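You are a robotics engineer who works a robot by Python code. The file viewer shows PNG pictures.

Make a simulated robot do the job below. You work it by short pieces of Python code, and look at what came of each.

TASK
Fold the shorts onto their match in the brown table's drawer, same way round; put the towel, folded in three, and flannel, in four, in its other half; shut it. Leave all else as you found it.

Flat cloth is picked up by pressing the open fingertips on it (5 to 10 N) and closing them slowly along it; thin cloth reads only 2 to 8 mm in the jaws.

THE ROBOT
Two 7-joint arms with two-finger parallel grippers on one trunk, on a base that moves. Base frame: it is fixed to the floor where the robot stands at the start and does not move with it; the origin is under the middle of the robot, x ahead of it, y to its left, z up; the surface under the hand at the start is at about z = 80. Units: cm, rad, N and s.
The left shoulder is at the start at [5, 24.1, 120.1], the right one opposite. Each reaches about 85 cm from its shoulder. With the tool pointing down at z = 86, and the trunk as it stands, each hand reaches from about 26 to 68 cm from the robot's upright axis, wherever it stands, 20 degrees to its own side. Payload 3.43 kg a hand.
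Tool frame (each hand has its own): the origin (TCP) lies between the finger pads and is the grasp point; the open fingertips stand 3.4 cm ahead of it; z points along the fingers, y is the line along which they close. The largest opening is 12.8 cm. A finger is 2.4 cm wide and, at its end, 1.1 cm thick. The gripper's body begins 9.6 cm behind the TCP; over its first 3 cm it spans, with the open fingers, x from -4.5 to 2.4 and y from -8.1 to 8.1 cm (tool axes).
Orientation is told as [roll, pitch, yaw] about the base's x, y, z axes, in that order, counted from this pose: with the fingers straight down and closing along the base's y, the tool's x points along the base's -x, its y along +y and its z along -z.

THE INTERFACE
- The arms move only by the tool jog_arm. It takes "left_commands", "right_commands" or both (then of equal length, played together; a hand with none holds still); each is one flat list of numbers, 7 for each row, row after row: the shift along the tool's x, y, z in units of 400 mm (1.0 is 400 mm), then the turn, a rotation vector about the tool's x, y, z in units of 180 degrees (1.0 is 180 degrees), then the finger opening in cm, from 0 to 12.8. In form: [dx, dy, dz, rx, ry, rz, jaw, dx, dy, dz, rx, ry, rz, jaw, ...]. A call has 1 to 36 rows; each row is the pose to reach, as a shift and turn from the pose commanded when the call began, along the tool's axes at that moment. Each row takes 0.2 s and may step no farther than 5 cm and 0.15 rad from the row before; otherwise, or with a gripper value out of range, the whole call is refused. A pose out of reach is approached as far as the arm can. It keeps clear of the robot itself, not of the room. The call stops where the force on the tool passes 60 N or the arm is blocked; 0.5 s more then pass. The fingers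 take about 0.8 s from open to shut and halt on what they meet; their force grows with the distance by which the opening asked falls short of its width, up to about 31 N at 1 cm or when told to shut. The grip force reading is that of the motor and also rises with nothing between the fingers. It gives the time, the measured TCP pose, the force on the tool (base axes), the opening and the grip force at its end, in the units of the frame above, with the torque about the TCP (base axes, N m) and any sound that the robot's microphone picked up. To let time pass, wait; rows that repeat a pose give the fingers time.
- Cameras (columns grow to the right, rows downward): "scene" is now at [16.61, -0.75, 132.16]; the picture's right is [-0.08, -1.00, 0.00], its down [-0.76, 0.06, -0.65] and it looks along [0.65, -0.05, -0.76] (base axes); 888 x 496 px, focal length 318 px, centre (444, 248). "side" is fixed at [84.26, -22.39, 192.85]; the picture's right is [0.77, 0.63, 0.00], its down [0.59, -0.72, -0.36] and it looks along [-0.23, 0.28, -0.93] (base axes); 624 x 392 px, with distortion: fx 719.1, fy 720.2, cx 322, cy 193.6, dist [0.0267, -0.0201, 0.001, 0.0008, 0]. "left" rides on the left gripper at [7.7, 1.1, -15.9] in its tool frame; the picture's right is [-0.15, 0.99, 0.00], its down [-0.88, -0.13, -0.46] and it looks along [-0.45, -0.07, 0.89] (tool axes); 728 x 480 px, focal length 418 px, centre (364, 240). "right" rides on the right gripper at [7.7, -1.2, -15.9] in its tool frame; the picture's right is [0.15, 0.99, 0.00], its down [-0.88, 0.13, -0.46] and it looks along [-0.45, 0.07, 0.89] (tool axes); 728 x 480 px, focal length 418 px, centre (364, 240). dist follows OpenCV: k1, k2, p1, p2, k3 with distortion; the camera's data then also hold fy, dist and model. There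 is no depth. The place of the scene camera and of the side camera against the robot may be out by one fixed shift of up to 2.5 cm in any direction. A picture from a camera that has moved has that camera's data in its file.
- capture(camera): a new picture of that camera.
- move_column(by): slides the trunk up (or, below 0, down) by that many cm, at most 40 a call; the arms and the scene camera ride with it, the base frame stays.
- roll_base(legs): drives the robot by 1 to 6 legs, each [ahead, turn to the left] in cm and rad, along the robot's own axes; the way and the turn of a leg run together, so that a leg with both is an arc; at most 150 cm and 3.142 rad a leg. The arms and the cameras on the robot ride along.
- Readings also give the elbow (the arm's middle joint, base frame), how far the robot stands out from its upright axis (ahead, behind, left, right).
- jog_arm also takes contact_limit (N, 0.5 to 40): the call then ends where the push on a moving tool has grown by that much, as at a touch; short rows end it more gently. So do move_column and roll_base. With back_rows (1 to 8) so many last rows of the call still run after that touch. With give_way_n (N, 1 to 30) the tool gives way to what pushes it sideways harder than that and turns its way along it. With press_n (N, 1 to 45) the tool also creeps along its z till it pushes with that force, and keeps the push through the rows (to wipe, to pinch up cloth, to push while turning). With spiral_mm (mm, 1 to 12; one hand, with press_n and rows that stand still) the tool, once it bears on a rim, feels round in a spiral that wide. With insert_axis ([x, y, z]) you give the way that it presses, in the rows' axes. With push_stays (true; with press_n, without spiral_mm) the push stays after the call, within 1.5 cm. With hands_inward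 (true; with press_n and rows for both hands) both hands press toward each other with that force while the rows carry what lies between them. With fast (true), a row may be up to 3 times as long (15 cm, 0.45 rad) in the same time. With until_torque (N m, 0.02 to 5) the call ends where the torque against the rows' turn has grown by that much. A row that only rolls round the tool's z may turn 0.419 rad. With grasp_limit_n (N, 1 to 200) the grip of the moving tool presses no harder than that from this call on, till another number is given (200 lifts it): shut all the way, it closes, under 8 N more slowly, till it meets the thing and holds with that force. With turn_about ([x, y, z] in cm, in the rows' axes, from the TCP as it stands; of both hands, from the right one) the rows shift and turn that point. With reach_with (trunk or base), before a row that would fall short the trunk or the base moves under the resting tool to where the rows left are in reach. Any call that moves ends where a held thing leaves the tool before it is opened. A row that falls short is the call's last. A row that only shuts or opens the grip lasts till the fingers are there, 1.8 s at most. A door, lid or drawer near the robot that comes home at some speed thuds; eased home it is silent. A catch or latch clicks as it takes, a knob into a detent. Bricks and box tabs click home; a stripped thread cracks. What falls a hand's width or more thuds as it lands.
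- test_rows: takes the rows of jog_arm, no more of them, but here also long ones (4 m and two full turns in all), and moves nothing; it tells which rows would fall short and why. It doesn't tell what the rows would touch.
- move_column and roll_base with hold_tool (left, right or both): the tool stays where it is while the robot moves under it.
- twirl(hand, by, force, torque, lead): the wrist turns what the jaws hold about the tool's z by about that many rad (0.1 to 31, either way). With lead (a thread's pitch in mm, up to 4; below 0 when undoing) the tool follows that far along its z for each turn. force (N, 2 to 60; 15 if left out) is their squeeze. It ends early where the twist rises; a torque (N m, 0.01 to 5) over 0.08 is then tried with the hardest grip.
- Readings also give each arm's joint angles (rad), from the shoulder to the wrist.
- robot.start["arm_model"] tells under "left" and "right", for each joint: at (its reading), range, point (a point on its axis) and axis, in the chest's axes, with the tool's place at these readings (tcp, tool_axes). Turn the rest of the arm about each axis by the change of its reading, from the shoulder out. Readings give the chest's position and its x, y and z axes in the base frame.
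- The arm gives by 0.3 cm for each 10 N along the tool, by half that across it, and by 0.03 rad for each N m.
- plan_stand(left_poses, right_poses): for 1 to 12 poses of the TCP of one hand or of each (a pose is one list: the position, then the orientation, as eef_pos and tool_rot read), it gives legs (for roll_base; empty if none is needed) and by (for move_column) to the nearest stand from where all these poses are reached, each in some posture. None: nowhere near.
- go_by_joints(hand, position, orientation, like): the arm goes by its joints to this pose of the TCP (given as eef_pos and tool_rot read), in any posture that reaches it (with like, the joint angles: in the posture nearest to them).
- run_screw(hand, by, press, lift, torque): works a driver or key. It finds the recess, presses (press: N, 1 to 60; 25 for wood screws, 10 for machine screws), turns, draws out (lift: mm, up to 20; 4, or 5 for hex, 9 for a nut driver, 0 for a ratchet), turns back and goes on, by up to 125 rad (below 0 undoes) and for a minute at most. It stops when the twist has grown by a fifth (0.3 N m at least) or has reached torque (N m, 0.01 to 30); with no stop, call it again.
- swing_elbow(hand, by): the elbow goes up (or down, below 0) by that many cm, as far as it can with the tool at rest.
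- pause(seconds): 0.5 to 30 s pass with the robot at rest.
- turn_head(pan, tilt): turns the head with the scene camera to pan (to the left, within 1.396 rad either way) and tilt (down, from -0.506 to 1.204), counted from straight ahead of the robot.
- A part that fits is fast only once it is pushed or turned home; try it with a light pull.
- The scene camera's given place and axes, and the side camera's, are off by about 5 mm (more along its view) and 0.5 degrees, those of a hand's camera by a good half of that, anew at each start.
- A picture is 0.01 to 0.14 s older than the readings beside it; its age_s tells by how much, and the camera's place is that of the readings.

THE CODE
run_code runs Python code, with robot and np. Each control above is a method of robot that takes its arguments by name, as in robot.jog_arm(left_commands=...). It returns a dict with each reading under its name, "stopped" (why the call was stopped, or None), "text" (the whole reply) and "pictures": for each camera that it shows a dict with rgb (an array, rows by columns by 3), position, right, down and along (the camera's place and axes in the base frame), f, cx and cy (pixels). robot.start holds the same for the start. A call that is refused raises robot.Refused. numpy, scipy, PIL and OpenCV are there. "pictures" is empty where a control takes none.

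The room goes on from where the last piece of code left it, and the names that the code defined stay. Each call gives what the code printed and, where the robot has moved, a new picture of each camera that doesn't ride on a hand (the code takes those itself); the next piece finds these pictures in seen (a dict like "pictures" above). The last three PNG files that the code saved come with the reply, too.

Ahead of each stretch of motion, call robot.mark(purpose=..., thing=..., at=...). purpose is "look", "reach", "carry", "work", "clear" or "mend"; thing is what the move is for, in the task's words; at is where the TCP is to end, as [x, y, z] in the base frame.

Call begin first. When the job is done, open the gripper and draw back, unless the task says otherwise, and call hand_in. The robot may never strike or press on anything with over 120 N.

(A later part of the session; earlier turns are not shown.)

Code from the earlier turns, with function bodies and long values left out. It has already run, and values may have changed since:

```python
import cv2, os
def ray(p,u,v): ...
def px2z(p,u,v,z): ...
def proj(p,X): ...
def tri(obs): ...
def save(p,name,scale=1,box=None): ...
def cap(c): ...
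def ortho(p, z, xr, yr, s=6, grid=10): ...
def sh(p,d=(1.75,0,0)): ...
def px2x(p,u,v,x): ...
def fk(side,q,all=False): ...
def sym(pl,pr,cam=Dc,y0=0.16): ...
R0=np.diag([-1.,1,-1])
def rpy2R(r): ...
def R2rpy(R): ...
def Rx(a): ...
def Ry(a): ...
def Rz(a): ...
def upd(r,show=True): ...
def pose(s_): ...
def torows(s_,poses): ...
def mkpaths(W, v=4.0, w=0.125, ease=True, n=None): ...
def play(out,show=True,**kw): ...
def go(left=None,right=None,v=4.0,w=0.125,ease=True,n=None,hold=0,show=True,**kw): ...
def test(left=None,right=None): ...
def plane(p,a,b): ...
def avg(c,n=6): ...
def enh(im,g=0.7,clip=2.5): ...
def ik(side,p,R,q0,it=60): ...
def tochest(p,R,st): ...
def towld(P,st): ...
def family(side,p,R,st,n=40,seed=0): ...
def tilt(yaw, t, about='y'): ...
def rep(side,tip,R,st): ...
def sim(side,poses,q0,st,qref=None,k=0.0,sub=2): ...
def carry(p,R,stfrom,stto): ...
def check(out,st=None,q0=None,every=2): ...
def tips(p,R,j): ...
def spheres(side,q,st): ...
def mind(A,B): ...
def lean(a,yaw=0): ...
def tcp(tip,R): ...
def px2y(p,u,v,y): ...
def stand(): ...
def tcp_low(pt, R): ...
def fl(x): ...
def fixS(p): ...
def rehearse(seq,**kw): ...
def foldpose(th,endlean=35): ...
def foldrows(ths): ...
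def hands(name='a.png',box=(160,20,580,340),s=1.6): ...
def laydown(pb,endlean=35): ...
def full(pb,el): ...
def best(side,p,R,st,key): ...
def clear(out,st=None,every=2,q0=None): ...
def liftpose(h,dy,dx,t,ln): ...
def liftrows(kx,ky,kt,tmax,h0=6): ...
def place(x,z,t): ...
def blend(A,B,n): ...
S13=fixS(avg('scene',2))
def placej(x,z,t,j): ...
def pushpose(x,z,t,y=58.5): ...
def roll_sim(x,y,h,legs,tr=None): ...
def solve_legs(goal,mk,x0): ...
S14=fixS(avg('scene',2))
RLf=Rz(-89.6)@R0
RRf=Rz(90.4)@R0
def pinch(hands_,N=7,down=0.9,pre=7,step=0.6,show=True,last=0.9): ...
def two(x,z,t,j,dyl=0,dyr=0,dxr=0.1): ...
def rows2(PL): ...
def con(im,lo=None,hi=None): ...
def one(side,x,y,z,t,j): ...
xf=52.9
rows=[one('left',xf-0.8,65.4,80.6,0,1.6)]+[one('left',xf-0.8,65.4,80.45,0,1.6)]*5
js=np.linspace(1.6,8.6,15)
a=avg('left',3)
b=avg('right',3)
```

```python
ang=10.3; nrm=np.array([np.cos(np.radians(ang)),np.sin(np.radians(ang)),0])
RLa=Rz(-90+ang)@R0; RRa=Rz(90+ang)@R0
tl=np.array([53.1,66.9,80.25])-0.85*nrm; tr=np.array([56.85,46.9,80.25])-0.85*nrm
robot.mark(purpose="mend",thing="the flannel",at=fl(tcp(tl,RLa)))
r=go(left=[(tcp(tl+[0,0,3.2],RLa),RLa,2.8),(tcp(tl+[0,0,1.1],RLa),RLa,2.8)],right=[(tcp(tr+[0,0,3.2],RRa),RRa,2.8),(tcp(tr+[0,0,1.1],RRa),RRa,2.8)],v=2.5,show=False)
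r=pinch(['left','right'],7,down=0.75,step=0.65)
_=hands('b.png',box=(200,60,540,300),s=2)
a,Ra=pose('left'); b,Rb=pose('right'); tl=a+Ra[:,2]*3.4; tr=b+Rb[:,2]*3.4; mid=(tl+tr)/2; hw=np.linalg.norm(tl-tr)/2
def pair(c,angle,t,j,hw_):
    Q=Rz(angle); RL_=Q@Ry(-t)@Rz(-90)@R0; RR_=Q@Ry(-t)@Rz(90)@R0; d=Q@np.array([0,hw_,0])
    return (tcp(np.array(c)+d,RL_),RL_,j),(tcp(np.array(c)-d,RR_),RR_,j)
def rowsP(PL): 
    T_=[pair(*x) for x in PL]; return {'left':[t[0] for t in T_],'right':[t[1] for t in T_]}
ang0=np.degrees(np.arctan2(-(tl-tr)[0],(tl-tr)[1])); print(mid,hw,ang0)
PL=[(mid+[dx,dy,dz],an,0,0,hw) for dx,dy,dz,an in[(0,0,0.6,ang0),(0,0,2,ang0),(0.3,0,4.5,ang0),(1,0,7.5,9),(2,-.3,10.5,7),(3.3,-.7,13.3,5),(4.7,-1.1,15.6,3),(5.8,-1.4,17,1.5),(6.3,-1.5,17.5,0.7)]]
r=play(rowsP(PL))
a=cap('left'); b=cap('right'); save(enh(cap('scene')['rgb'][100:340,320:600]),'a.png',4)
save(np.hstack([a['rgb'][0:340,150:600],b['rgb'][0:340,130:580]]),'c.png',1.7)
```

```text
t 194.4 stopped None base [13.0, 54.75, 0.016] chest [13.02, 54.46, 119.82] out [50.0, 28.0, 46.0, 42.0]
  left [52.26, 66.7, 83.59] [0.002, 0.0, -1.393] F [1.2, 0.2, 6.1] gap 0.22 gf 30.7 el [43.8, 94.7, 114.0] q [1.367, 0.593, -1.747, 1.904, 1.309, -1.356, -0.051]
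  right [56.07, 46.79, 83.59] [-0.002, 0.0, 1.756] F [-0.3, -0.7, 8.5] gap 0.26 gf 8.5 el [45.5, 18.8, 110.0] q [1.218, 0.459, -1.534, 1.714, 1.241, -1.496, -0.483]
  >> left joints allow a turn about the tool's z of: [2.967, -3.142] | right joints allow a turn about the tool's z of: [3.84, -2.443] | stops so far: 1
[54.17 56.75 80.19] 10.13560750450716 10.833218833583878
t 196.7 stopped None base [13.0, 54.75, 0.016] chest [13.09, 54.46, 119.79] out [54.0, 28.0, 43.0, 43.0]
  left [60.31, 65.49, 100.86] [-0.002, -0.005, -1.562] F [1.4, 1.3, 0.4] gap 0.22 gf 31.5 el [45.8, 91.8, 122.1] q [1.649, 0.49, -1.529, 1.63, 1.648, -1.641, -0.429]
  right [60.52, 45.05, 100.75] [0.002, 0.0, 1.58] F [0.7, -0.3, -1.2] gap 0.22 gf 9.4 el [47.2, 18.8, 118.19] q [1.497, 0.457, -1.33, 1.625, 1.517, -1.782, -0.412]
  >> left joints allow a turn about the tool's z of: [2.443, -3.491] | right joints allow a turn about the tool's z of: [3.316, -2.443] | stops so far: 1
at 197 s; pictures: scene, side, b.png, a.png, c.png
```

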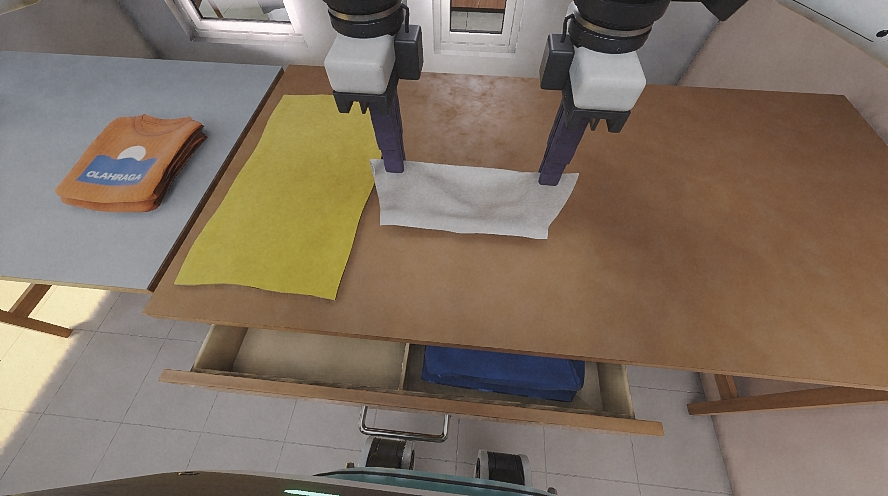

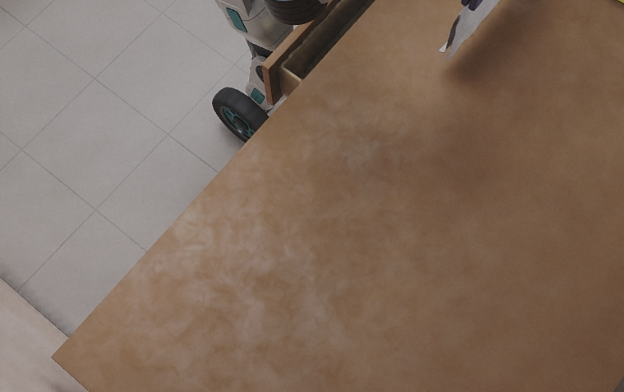

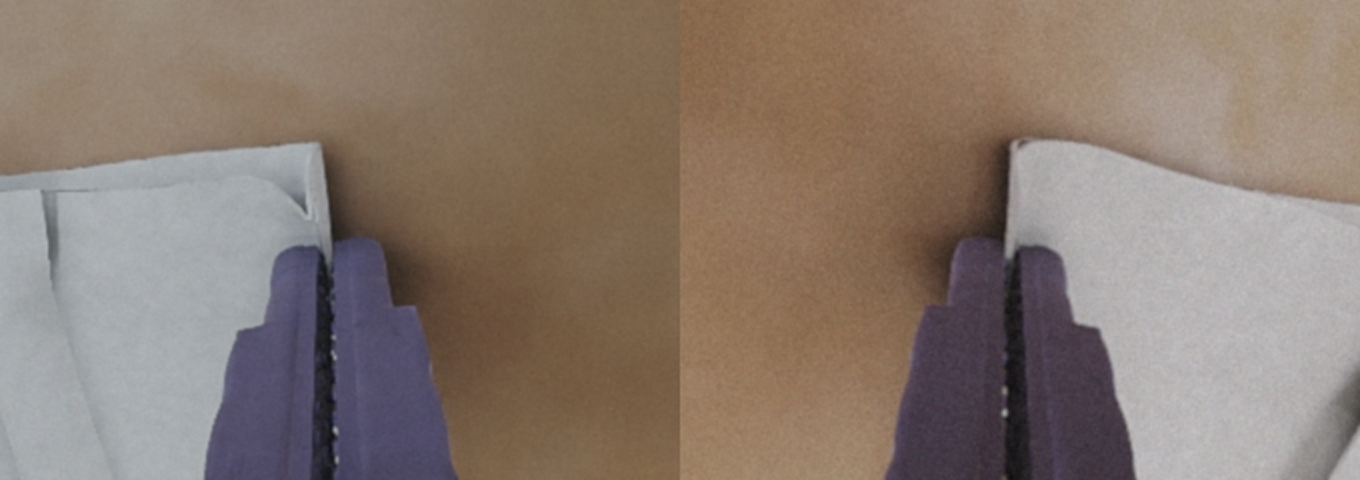

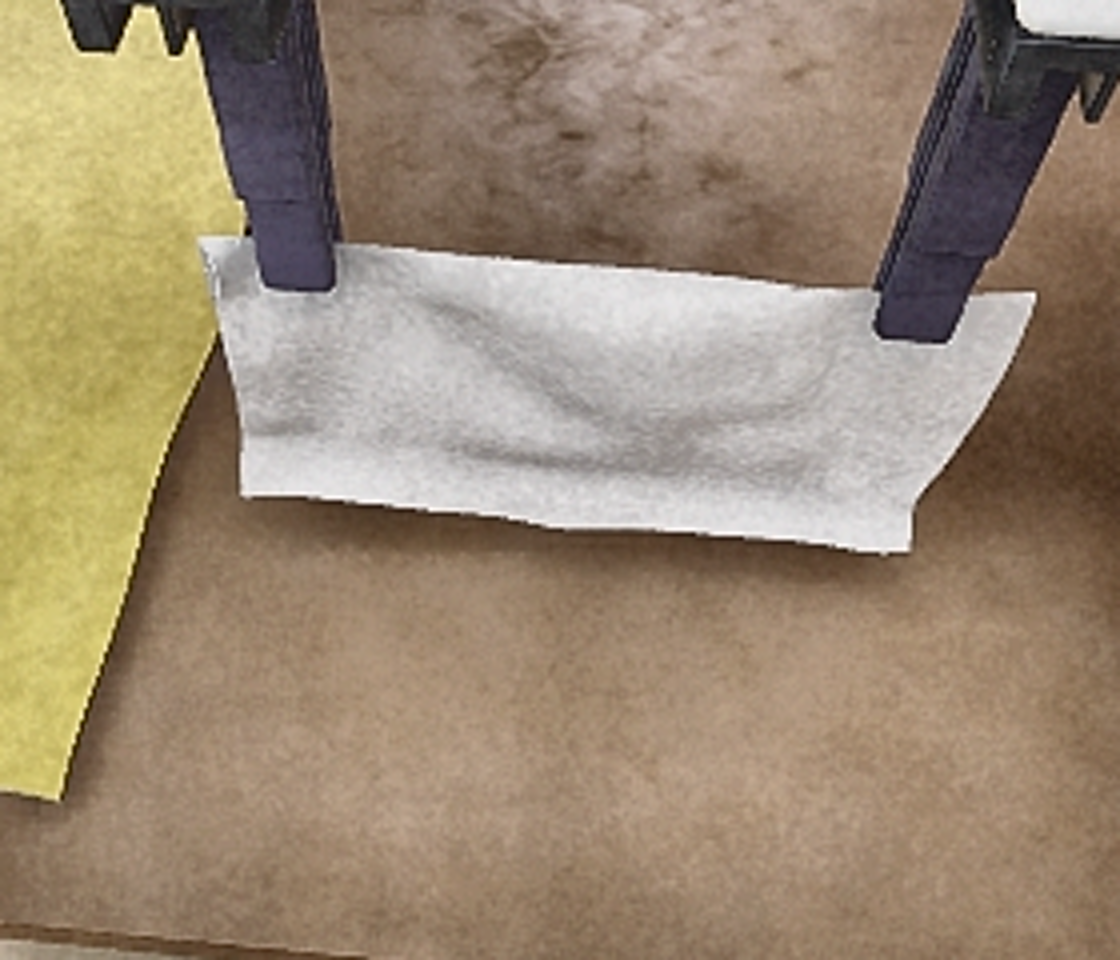

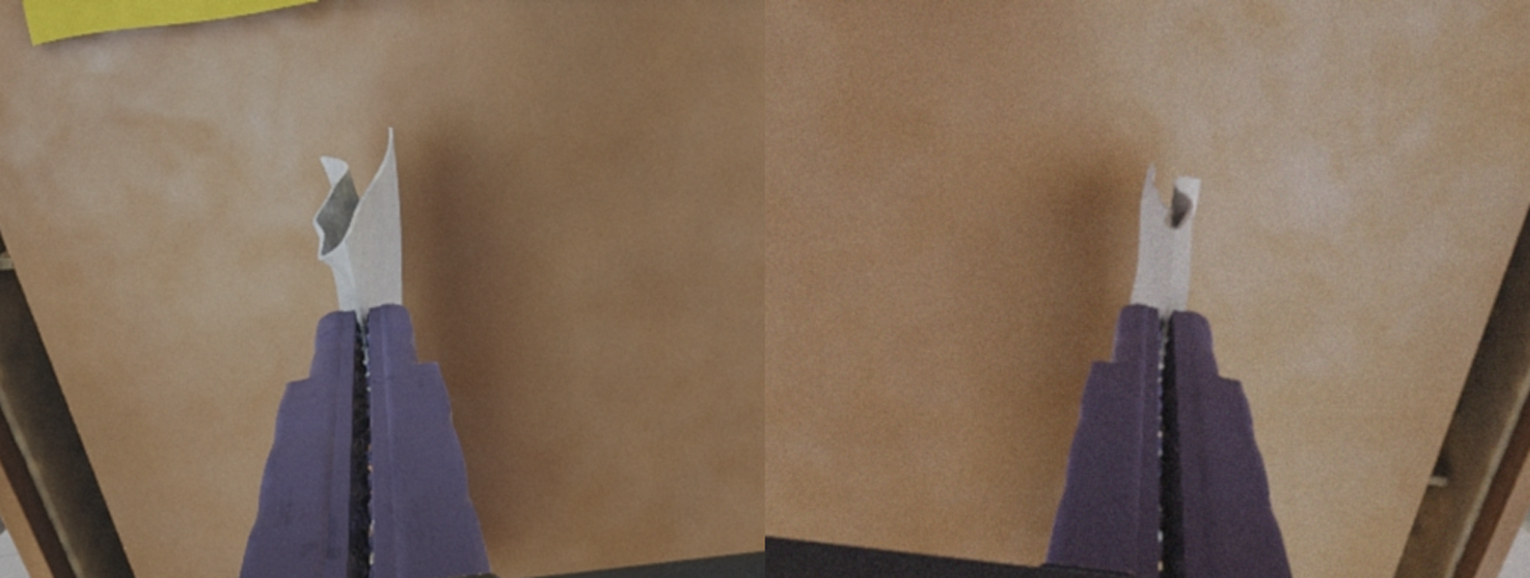

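```python
yc=55.3
PL=[([x,yc,z],0.7,t,0,hw) for x,z,t in[(59.5,97.4,0),(57,97.3,0),(53.5,97.0,0),(50,96.5,0),(47.2,95.8,0),(45.4,94.8,0),(44.7,93.6,-1),(44.9,92.5,-3),(46,91.4,-6),(47.7,90.2,-9),(49.7,88.8,-13),(51.8,87.1,-17),(53.8,85.4,-21),(55.6,83.8,-25),(57.1,82.5,-28),(58.0,81.7,-30),(58.3,81.4,-31)]]
o=rowsP(PL)
REL=[([x,yc,z],0.7,t,j,hw) for x,z,t,j in[(58.3,81.45,-31,1.8),(58.8,81.4,-29,1.8),(59.6,81.4,-25,1.8),(60.5,81.7,-21,1.8),(61.3,83,-17,1.8),(61.5,85.5,-12,2.4),(61,88.5,-6,3.2),(60,91,-2,4),(59.4,92.3,0,4.5)]]
o2=rowsP(REL)
tt=test(o['left']+o2['left'],o['right']+o2['right']); print(tt)
if 'every' in tt:
    r=play(o); a,b=hands(box=(100,0,640,340),s=1.4)
    save(np.hstack([ortho(a,80.3,(38,66),(36,74),14,2),ortho(b,80.3,(38,66),(36,74),14,2)]),'o1.png')
```

```text
every row is in reach
t 202.5 stopped None base [13.0, 54.75, 0.016] chest [13.1, 54.47, 119.78] out [65.0, 28.0, 33.0, 33.0]
  left [59.98, 65.43, 84.26] [-0.534, 0.002, -1.559] F [1.2, -0.7, -0.1] gap 0.22 gf 31.2 el [47.7, 81.6, 112.1] q [1.326, 0.148, -1.646, 0.792, 1.798, -1.749, -0.916]
  right [60.21, 45.18, 84.26] [0.539, 0.0, 1.581] F [-0.5, 0.0, 1.2] gap 0.22 gf 9.0 el [48.1, 28.7, 110.7] q [1.271, 0.133, -1.506, 0.775, 1.672, -1.806, -0.908]
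  >> left joints allow a turn about the tool's z of: [2.094, -4.014] | right joints allow a turn about the tool's z of: [3.84, -2.094] | stops so far: 1
at 202 s; pictures: scene, side, a.png, o1.png
```

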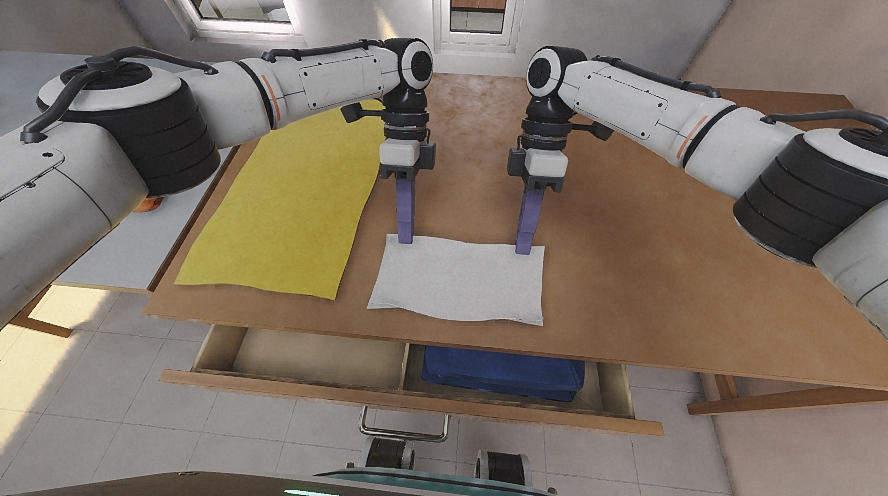

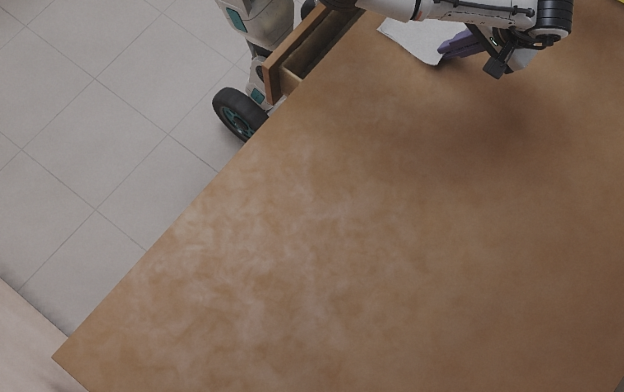

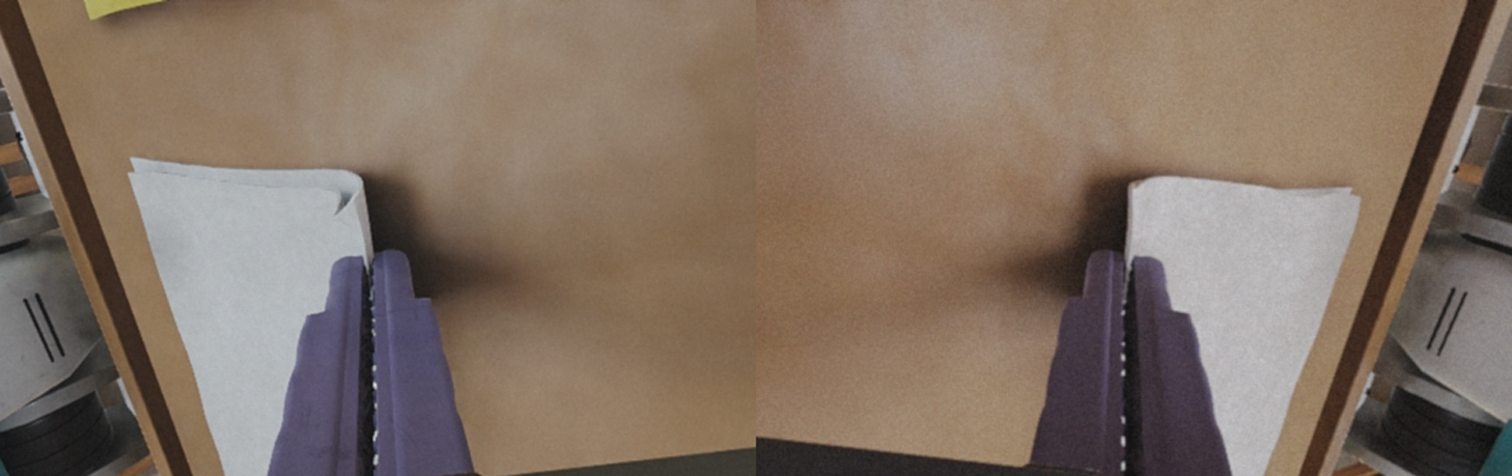

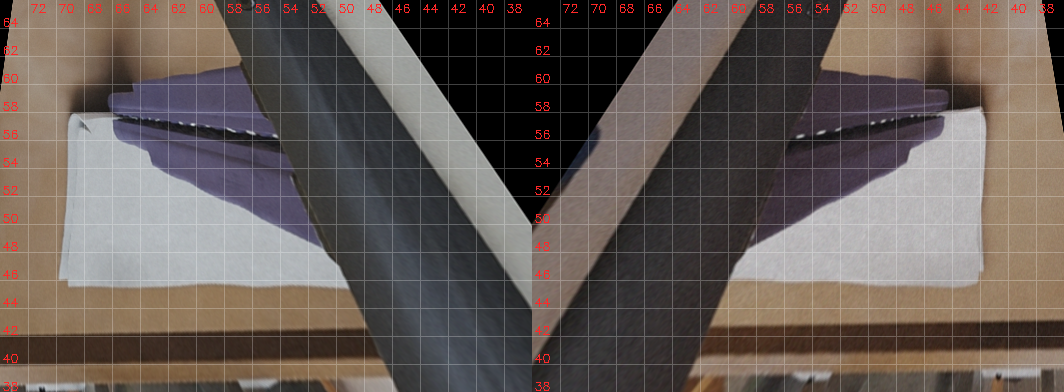

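```python
REL=[([x,yc,z],0.7,t,j,hw) for x,z,t,j in[(58.6,81.3,-32,0),(58.6,81.4,-32,1.6),(59.2,81.3,-29,1.6),(60,81.2,-25,1.6),(60.9,81.2,-21,1.6),(61.7,81.6,-17,1.6),(62.1,83,-14,1.8),(61.8,85.5,-10,2.4),(61,88.5,-6,3.2),(59.8,91,-2,4),(59,92.3,0,4.5)]]
o2=rowsP(REL); tt=test(o2['left'],o2['right']); print(tt)
if 'every' in tt:
    robot.mark(purpose="clear",thing="the flannel",at=fl(o2['left'][-1][0]))
    r=play(o2)
    a=avg('left',3); b=avg('right',3); S16=fixS(avg('scene',3))
    save(np.hstack([ortho(a,80.4,(38,66),(36,74),14,2),ortho(b,80.4,(38,66),(36,74),14,2)]),'o1.png')
    save(np.hstack([con(a['rgb'][20:340,120:520]),con(b['rgb'][20:340,220:620])]),'a.png',2)
```

```text
every row is in reach
t 205.2 stopped None base [13.01, 54.75, 0.016] chest [13.12, 54.47, 119.76] out [53.0, 28.0, 43.0, 43.0]
  left [59.03, 65.5, 95.74] [-0.005, 0.0, -1.555] F [0.6, 0.7, -0.3] gap 4.51 gf 0.2 el [45.7, 92.4, 120.4] q [1.597, 0.51, -1.618, 1.695, 1.595, -1.536, -0.384]
  right [59.16, 45.14, 95.75] [-0.003, 0.0, 1.585] F [0.4, -0.6, -1.6] gap 4.55 gf 0.3 el [46.7, 17.8, 117.5] q [1.485, 0.496, -1.473, 1.702, 1.499, -1.635, -0.372]
  >> left joints allow a turn about the tool's z of: [2.618, -3.316] | right joints allow a turn about the tool's z of: [3.316, -2.618] | stops so far: 1
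at 205 s; pictures: scene, side, o1.png, a.png
```

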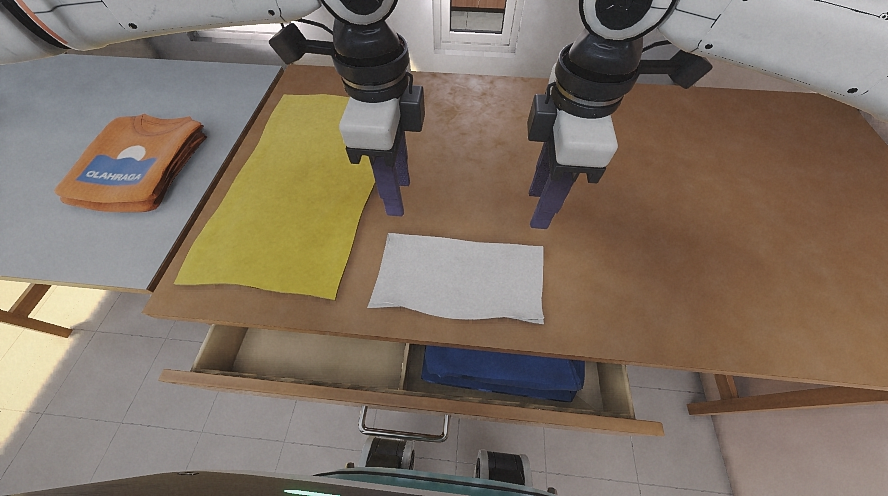

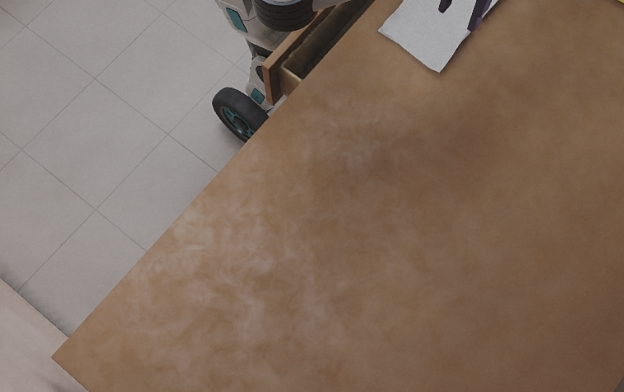

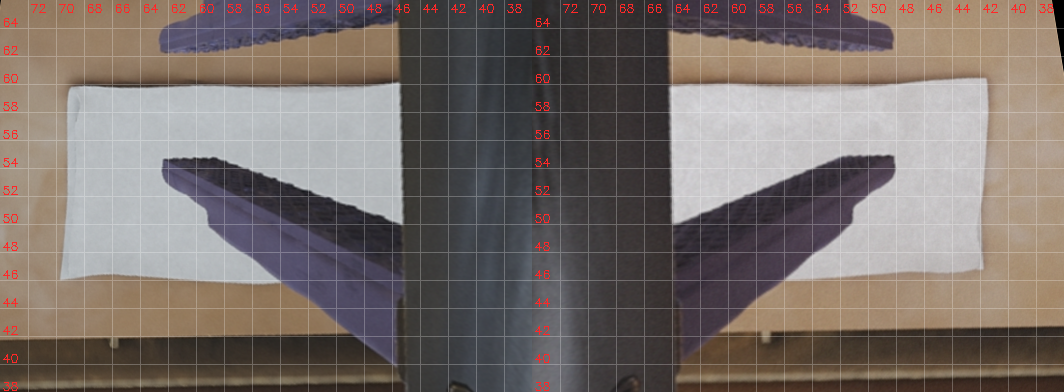

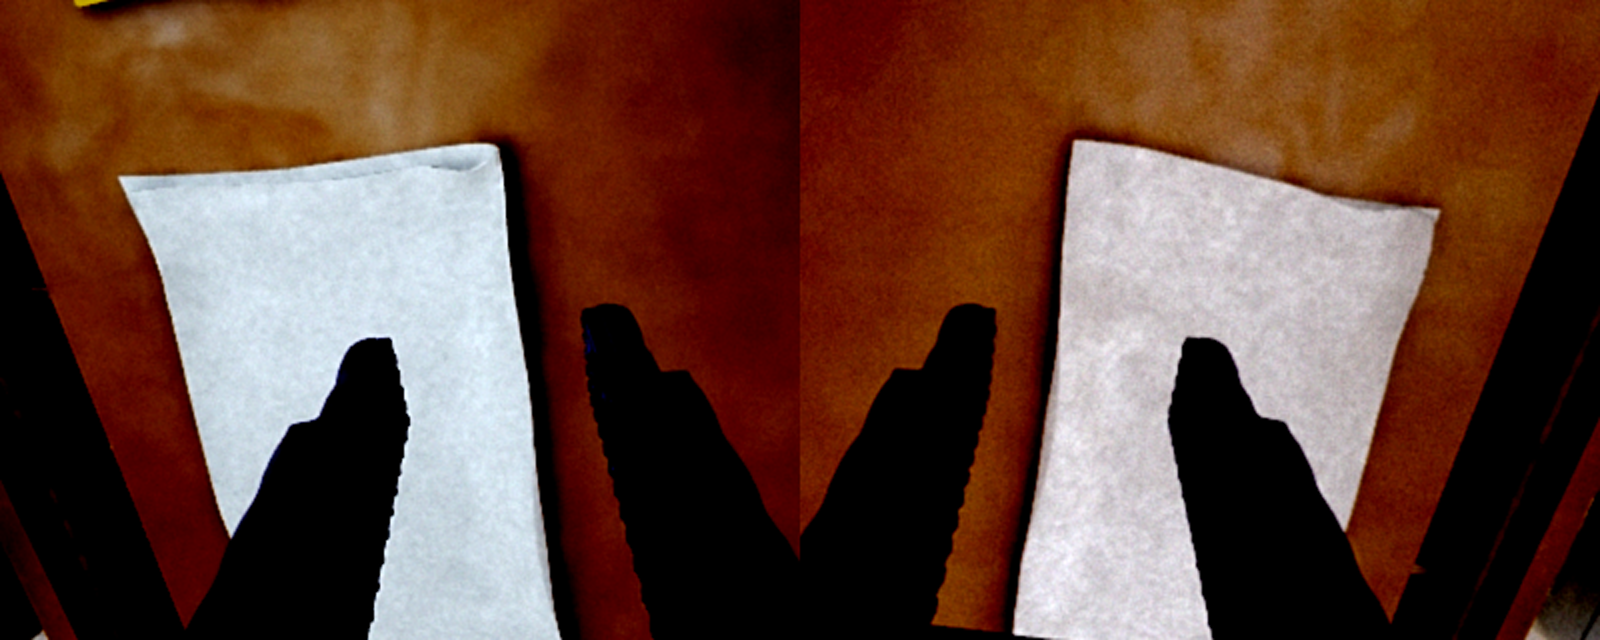

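```python
robot.mark(purpose="reach",thing="the towel",at=[63.6,101.3,83.6])
legs=solve_legs(np.array([7.3,89.8,0.012]),lambda v:[[-16,0],[0,v[0]],[v[1],0],[10*abs(v[2]),v[2]]],[1.4,25,-1.4])
r=upd(robot.roll_base(legs=legs))
a=avg('left',2); b=avg('right',2); S17=fixS(avg('scene',2))
save(np.hstack([ortho(a,80.4,(40,104),(70,110),12,2),ortho(b,80.4,(40,104),(70,110),12,2)]),'o1.png')
```

```text
legs [[-16.     0.  ]
 [  0.     1.54]
 [ 25.7    0.  ]
 [ 15.47  -1.55]] res 2.0714804147456e-28 front-most hip x 20.031141906192637 x range -2.8779520436903026 12.720051198907742
t 215.7 stopped None base [7.59, 89.77, -0.01] chest [7.5, 90.09, 119.77] out [53.0, 28.0, 43.0, 43.0]
  left [53.64, 100.1, 95.72] [-0.007, 0.0, -1.578] F [1.4, -0.4, 0.6] gap 4.51 gf 0.1 el [40.9, 127.2, 120.4] q [1.595, 0.51, -1.616, 1.693, 1.595, -1.538, -0.386]
  right [53.39, 79.77, 95.7] [-0.002, 0.0, 1.564] F [-0.8, -1.4, -0.5] gap 4.55 gf 0.1 el [40.3, 52.7, 117.5] q [1.484, 0.492, -1.473, 1.696, 1.499, -1.635, -0.375]
  >> stops so far: 1
at 216 s; pictures: scene, side, o1.png
```

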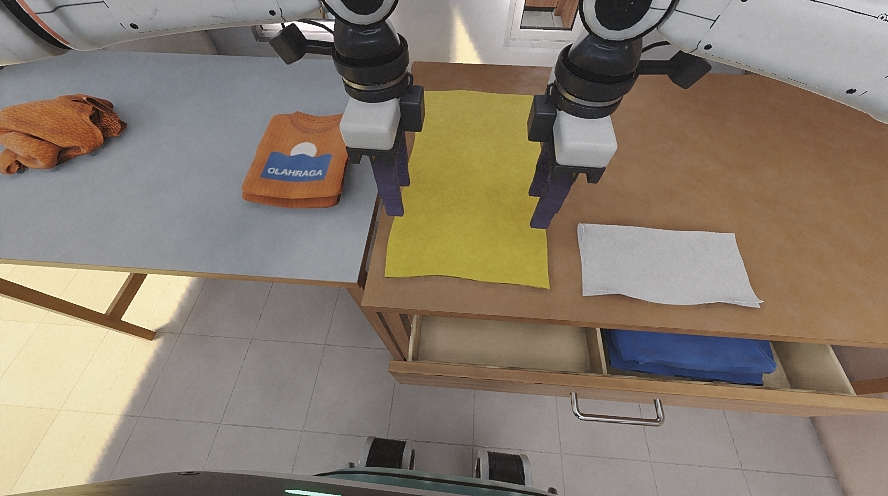

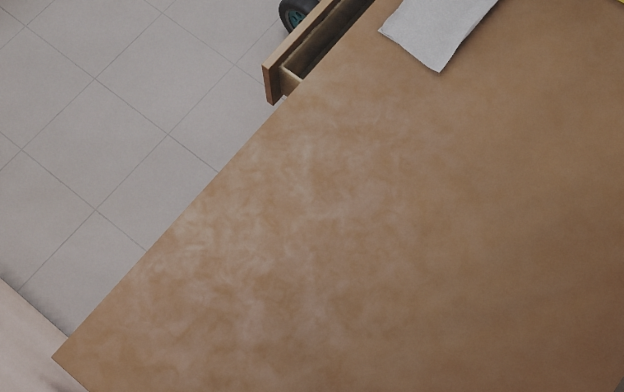

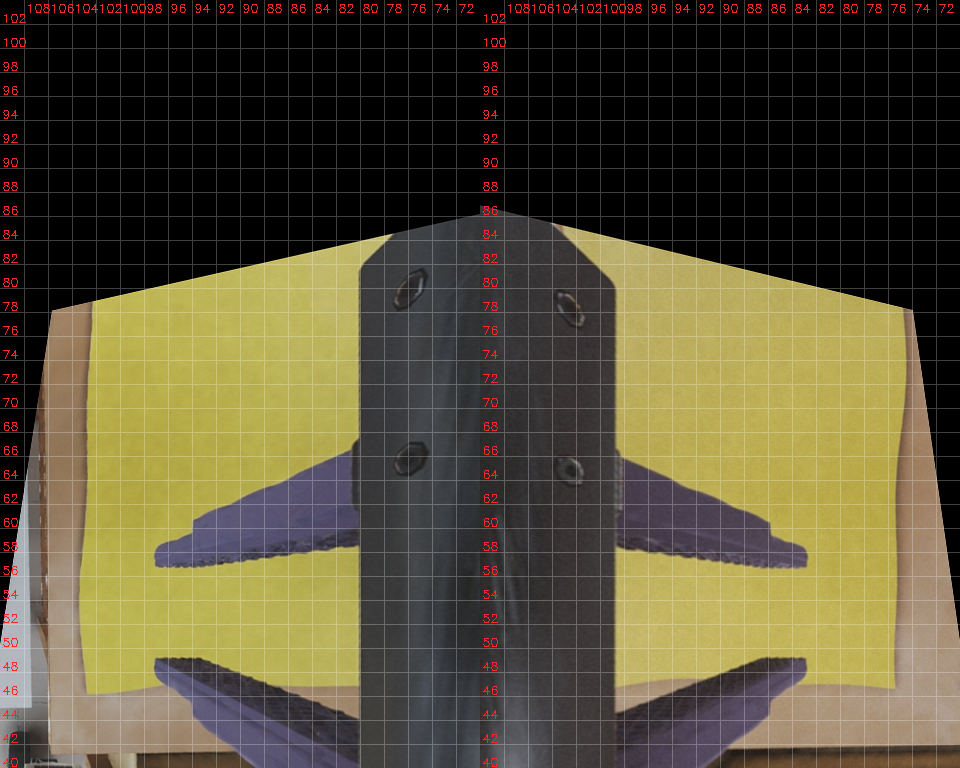

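```python
def mask_outline(p,z,xr,yr,fn,s=10):
    im=ortho(p,z,xr,yr,s,0).astype(float); m=fn(im).astype(np.uint8)
    m=cv2.morphologyEx(m,cv2.MORPH_OPEN,np.ones((3,3),np.uint8))
    return m
yel=lambda im:(im[...,1]>0.84*im[...,0])&(im[...,2]<0.62*im[...,1])&(im[...,1]>60)
def extents(p,z,fn,xr,yr,ys=(),xs=(),s=10):
    m=mask_outline(p,z,xr,yr,fn,s)
    for y in ys:
        k=np.nonzero(m[:,int((yr[1]-y)*s)])[0]
        if len(k): print(' y',y,'x %.1f..%.1f'%(xr[1]-k.max()/s,xr[1]-k.min()/s),end=';')
    for x in xs:
        k=np.nonzero(m[int((xr[1]-x)*s)])[0]
        if len(k): print(' x',x,'y %.1f..%.1f'%(yr[1]-k.max()/s,yr[1]-k.min()/s),end=';')
    print()
for nm,p_ in(('S17',S17),('S16',S16),('S14',S14),('S13',S13)):
    print(nm,end=''); extents(p_,80.4,yel,(42,104),(70,108),ys=(78,84,90,96,101),xs=(50,63,80))
print('left',end=''); extents(a,80.4,yel,(42,104),(70,108),ys=(84,90,96,101),xs=(50,63,75))
print('right',end=''); extents(b,80.4,yel,(42,104),(70,108),ys=(78,84,90,96),xs=(50,63,75))
print(tri([(S17,549.5,289),(b,*proj(b,[46.7,75.5,80.4])[0])]), tri([(S17,385,276.5),(a,*proj(a,[46.2,102.7,80.4])[0])]))
save(np.hstack([a['rgb'],b['rgb']]),'a.png')
```

```text
S17 y 78 x 46.7..98.0; y 84 x 46.9..98.2; y 90 x 47.3..98.4; y 96 x 47.1..98.1; y 101 x 46.3..97.5; x 50 y 75.1..103.4; x 63 y 76.6..102.4; x 80 y 74.6..102.3;
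S16 y 78 x 46.8..79.4; y 84 x 46.8..82.6; y 90 x 47.3..98.7; y 96 x 47.1..98.0; y 101 x 46.6..97.4; x 50 y 75.7..103.7; x 63 y 75.5..103.3; x 80 y 82.5..102.5;
S14 y 78 x 46.8..93.5; y 84 x 46.9..98.3; y 90 x 47.3..98.3; y 96 x 47.1..97.9; y 101 x 46.5..97.4; x 50 y 75.6..103.8; x 63 y 75.4..103.1; x 80 y 74.9..102.4;
S13 x 50 y 76.8..77.4;
left y 84 x 46.9..83.0; y 90 x 48.0..81.7; y 96 x 49.3..80.3; y 101 x 46.4..79.2; x 50 y 80.2..103.1; x 63 y 89.2..102.7; x 75 y 80.2..102.4;
right y 78 x 47.0..79.1; y 84 x 49.3..80.6; y 90 x 47.9..82.0; y 96 x 47.4..83.5; x 50 y 75.6..98.6; x 63 y 75.4..91.2; x 75 y 74.6..98.5;
(array([46.54, 75.22, 80.44]), [0.3264498315936791, 0.3264498315936934]) (array([ 46.2 , 102.75,  80.48]), [0.04449098819696599, 0.044490988196950784])
at 216 s; pictures: a.png
```

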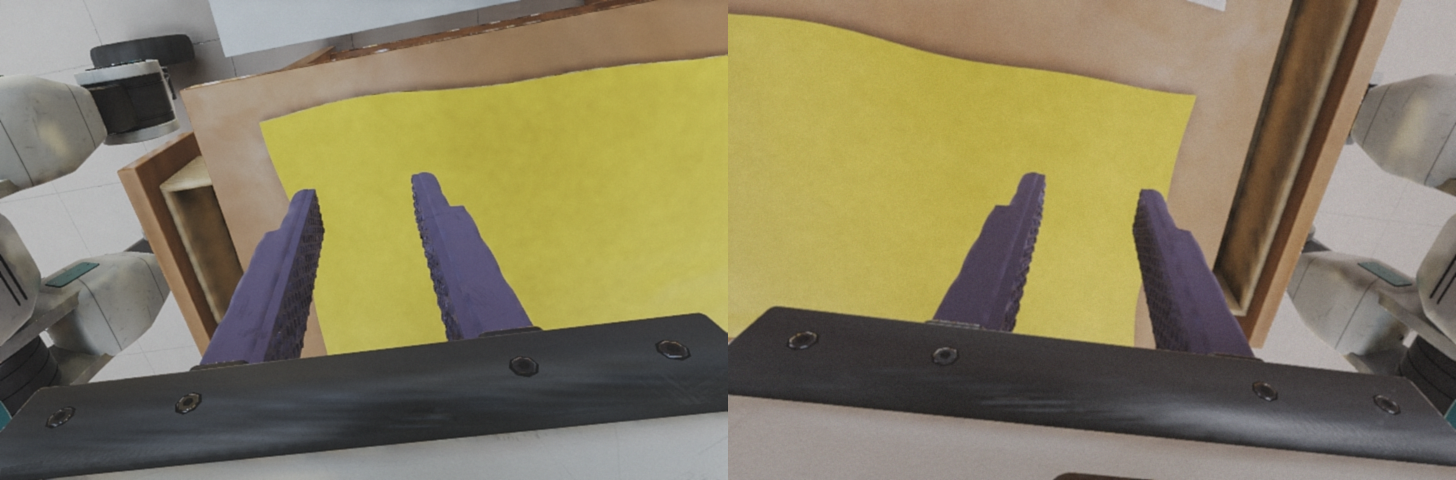

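```python
ang=0.6; hw=10.8; c0=np.array([63.55,89.1,80.25])
Wp=[pair(c0+[-3,0.2,6.5],ang,0,4,hw),pair(c0+[0,0,1.3],ang,0,4,hw)]
robot.mark(purpose="reach",thing="the towel",at=fl(pair(c0,ang,0,4,hw)[0][0]))
r=go(left=[w[0] for w in Wp],right=[w[1] for w in Wp],v=3.5,show=False)
robot.mark(purpose="work",thing="the towel",at=fl(pair([49.5,89.1,81.8],ang,33,0,hw)[0][0]))
r=pinch(['left','right'],7,down=0.85,step=0.8,last=1.4)
_=hands('b.png',box=(200,60,540,300),s=2)
```

```text
t 230.8 stopped None base [7.6, 89.77, -0.011] chest [7.42, 90.07, 119.71] out [63.0, 28.0, 38.0, 38.0]
  left [63.47, 99.77, 83.77] [0.009, -0.002, -1.562] F [1.2, 0.1, 7.3] gap 0.55 gf 6.1 el [42.6, 120.5, 114.1] q [1.391, 0.281, -1.684, 1.105, 1.484, -1.342, -0.709]
  right [63.68, 78.38, 83.77] [-0.002, -0.005, 1.58] F [1.4, -0.2, 7.0] gap 0.44 gf 31.5 el [41.5, 58.6, 111.9] q [1.307, 0.293, -1.522, 1.084, 1.363, -1.426, -0.791]
  >> left joints allow a turn about the tool's z of: [2.269, -3.665] | right joints allow a turn about the tool's z of: [3.84, -2.094] | stops so far: 1
at 231 s; pictures: scene, side, b.png
```

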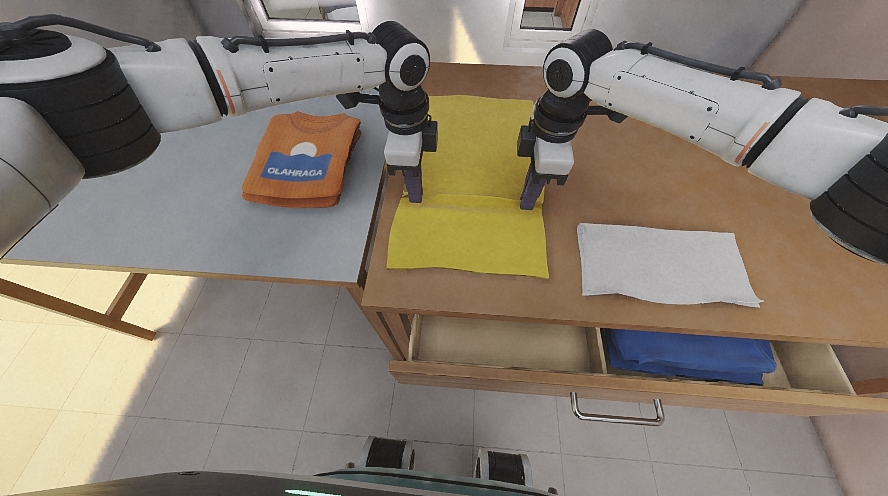

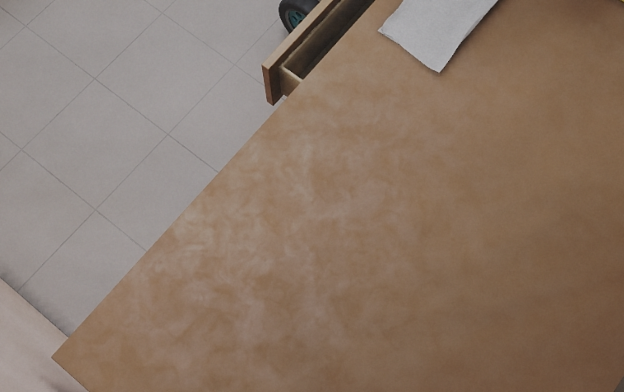

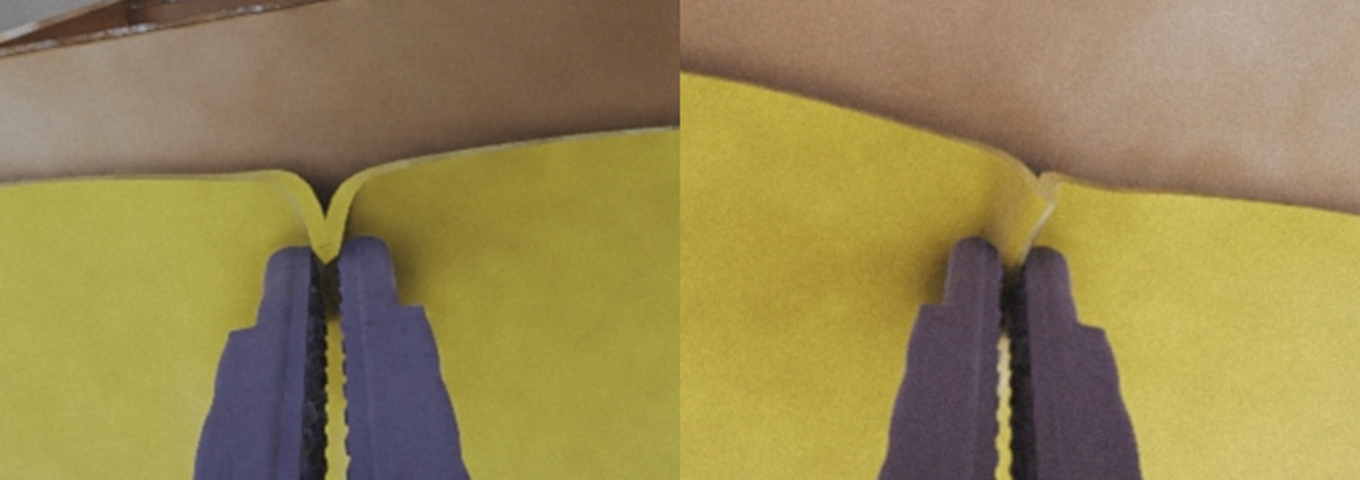

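```python
a,Ra=pose('left'); b,Rb=pose('right'); tl=a+Ra[:,2]*3.4; tr=b+Rb[:,2]*3.4; mid=(tl+tr)/2; hw=np.linalg.norm(tl-tr)/2; yc=mid[1]; print(mid,hw)
PL=[([x,yc,z],ang,0,0,hw) for x,z in[(63.6,80.9),(63.6,82.2),(63.8,84.3),(64.3,87),(65,89.8),(65.8,92.4),(66.5,94.6),(66.9,96),(67,96.6)]]
o=rowsP(PL); tt=test(o['left'],o['right']); print(tt)
if 'every' in tt:
    r=play(o); a,b=hands(box=(100,0,640,340),s=1.4)
```

```text
[63.59 89.08 80.37] 10.683608693729056
every row is in reach
t 233.1 stopped None base [7.6, 89.77, -0.011] chest [7.52, 90.07, 119.73] out [66.0, 28.0, 35.0, 35.0]
  left [67.0, 99.78, 99.64] [-0.01, 0.003, -1.562] F [2.0, -1.3, -0.3] gap 0.48 gf 4.7 el [43.5, 118.1, 121.8] q [1.639, 0.202, -1.581, 0.916, 1.625, -1.625, -0.836]
  right [67.12, 78.43, 99.54] [0.007, 0.004, 1.58] F [0.7, 0.4, -1.0] gap 0.44 gf 31.5 el [43.0, 61.1, 119.8] q [1.56, 0.208, -1.408, 0.913, 1.466, -1.698, -0.892]
  >> left joints allow a turn about the tool's z of: [2.094, -3.84] | right joints allow a turn about the tool's z of: [3.84, -2.094] | stops so far: 1
at 233 s; pictures: scene, side, a.png
```

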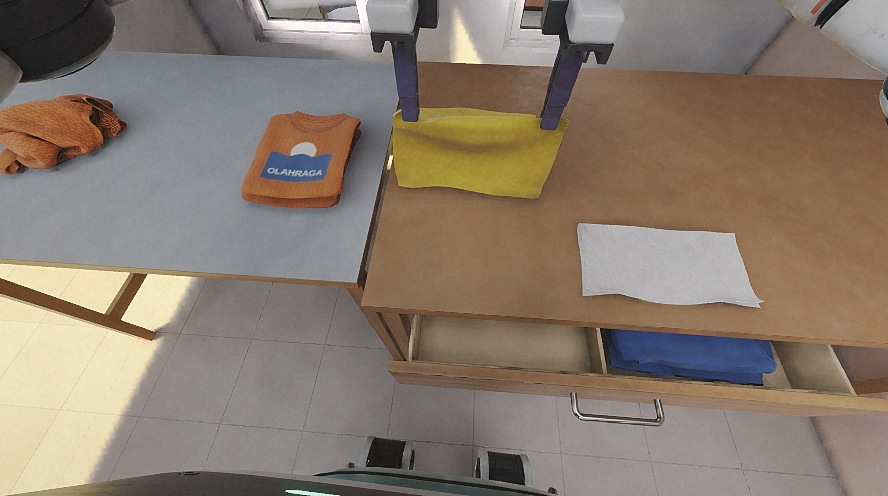

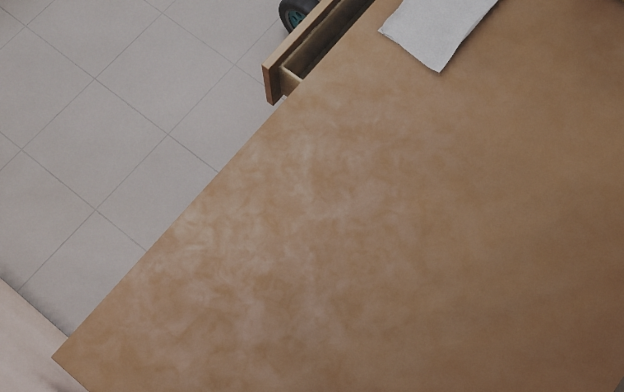

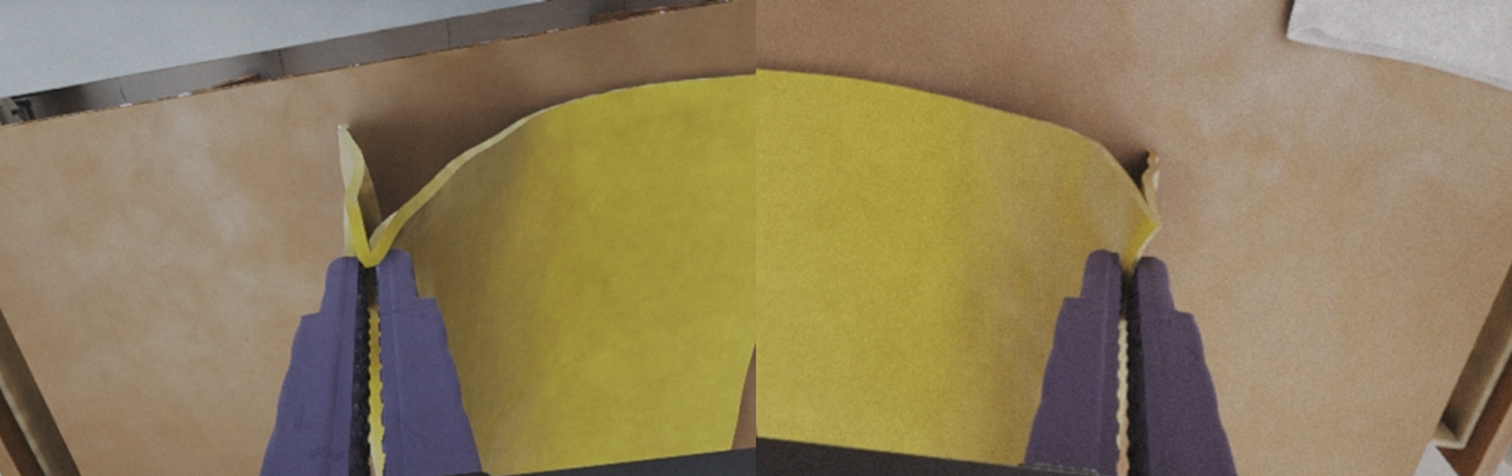

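```python
PL=[([x,yc,z],ang,t,0,hw) for x,z,t in[(67,95.6,0),(66.7,94.7,1),(65.6,93.9,3),(63.8,93,6),(61.7,91.7,10),(59.4,90,14),(57.1,88.1,19),(54.8,86.2,24),(52.6,84.4,28),(50.8,82.9,32),(49.7,82.0,34),(49.2,81.65,35)]]
o=rowsP(PL)
REL=[([x,yc,z],ang,t,j,hw) for x,z,t,j in[(49.2,81.75,35,1.8),(48.6,81.7,32,1.8),(47.8,81.6,28,1.8),(46.9,81.6,23,1.8),(46.1,82,18,1.8),(45.8,83.4,14,2),(46.5,85.8,9,2.6),(49,88.5,5,3.4),(53,90.3,2,4.2),(57,90.8,0,4.8),(60,90.5,0,5),(61,90.3,0,5)]]
o2=rowsP(REL)
tt=test(o['left']+o2['left'],o['right']+o2['right']); print(tt)
if 'every' in tt:
    r=play(o); a,b=hands(box=(100,0,728,340),s=1.3)
    save(np.hstack([ortho(a,80.4,(42,86),(70,108),14,2),ortho(b,80.4,(42,86),(70,108),14,2)]),'o1.png')
```

```text
every row is in reach
t 237.1 stopped None base [7.6, 89.77, -0.011] chest [7.51, 90.06, 119.8] out [43.0, 28.0, 45.0, 48.0]
  left [47.11, 99.65, 84.43] [0.614, -0.004, -1.559] F [1.2, 0.9, 0.0] gap 0.44 gf 3.2 el [39.7, 127.6, 112.4] q [1.332, 0.518, -1.983, 2.246, 0.473, -1.517, 0.387]
  right [47.44, 78.25, 84.34] [-0.614, -0.002, 1.583] F [0.7, 1.3, 0.6] gap 0.41 gf 31.0 el [35.7, 48.5, 109.0] q [1.159, 0.648, -1.81, 2.264, 0.389, -1.513, 0.171]
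  >> left joints allow a turn about the tool's z of: [4.014, -3.84] | right joints allow a turn about the tool's z of: [4.014, -3.84] | stops so far: 1
at 237 s; pictures: scene, side, a.png, o1.png
```

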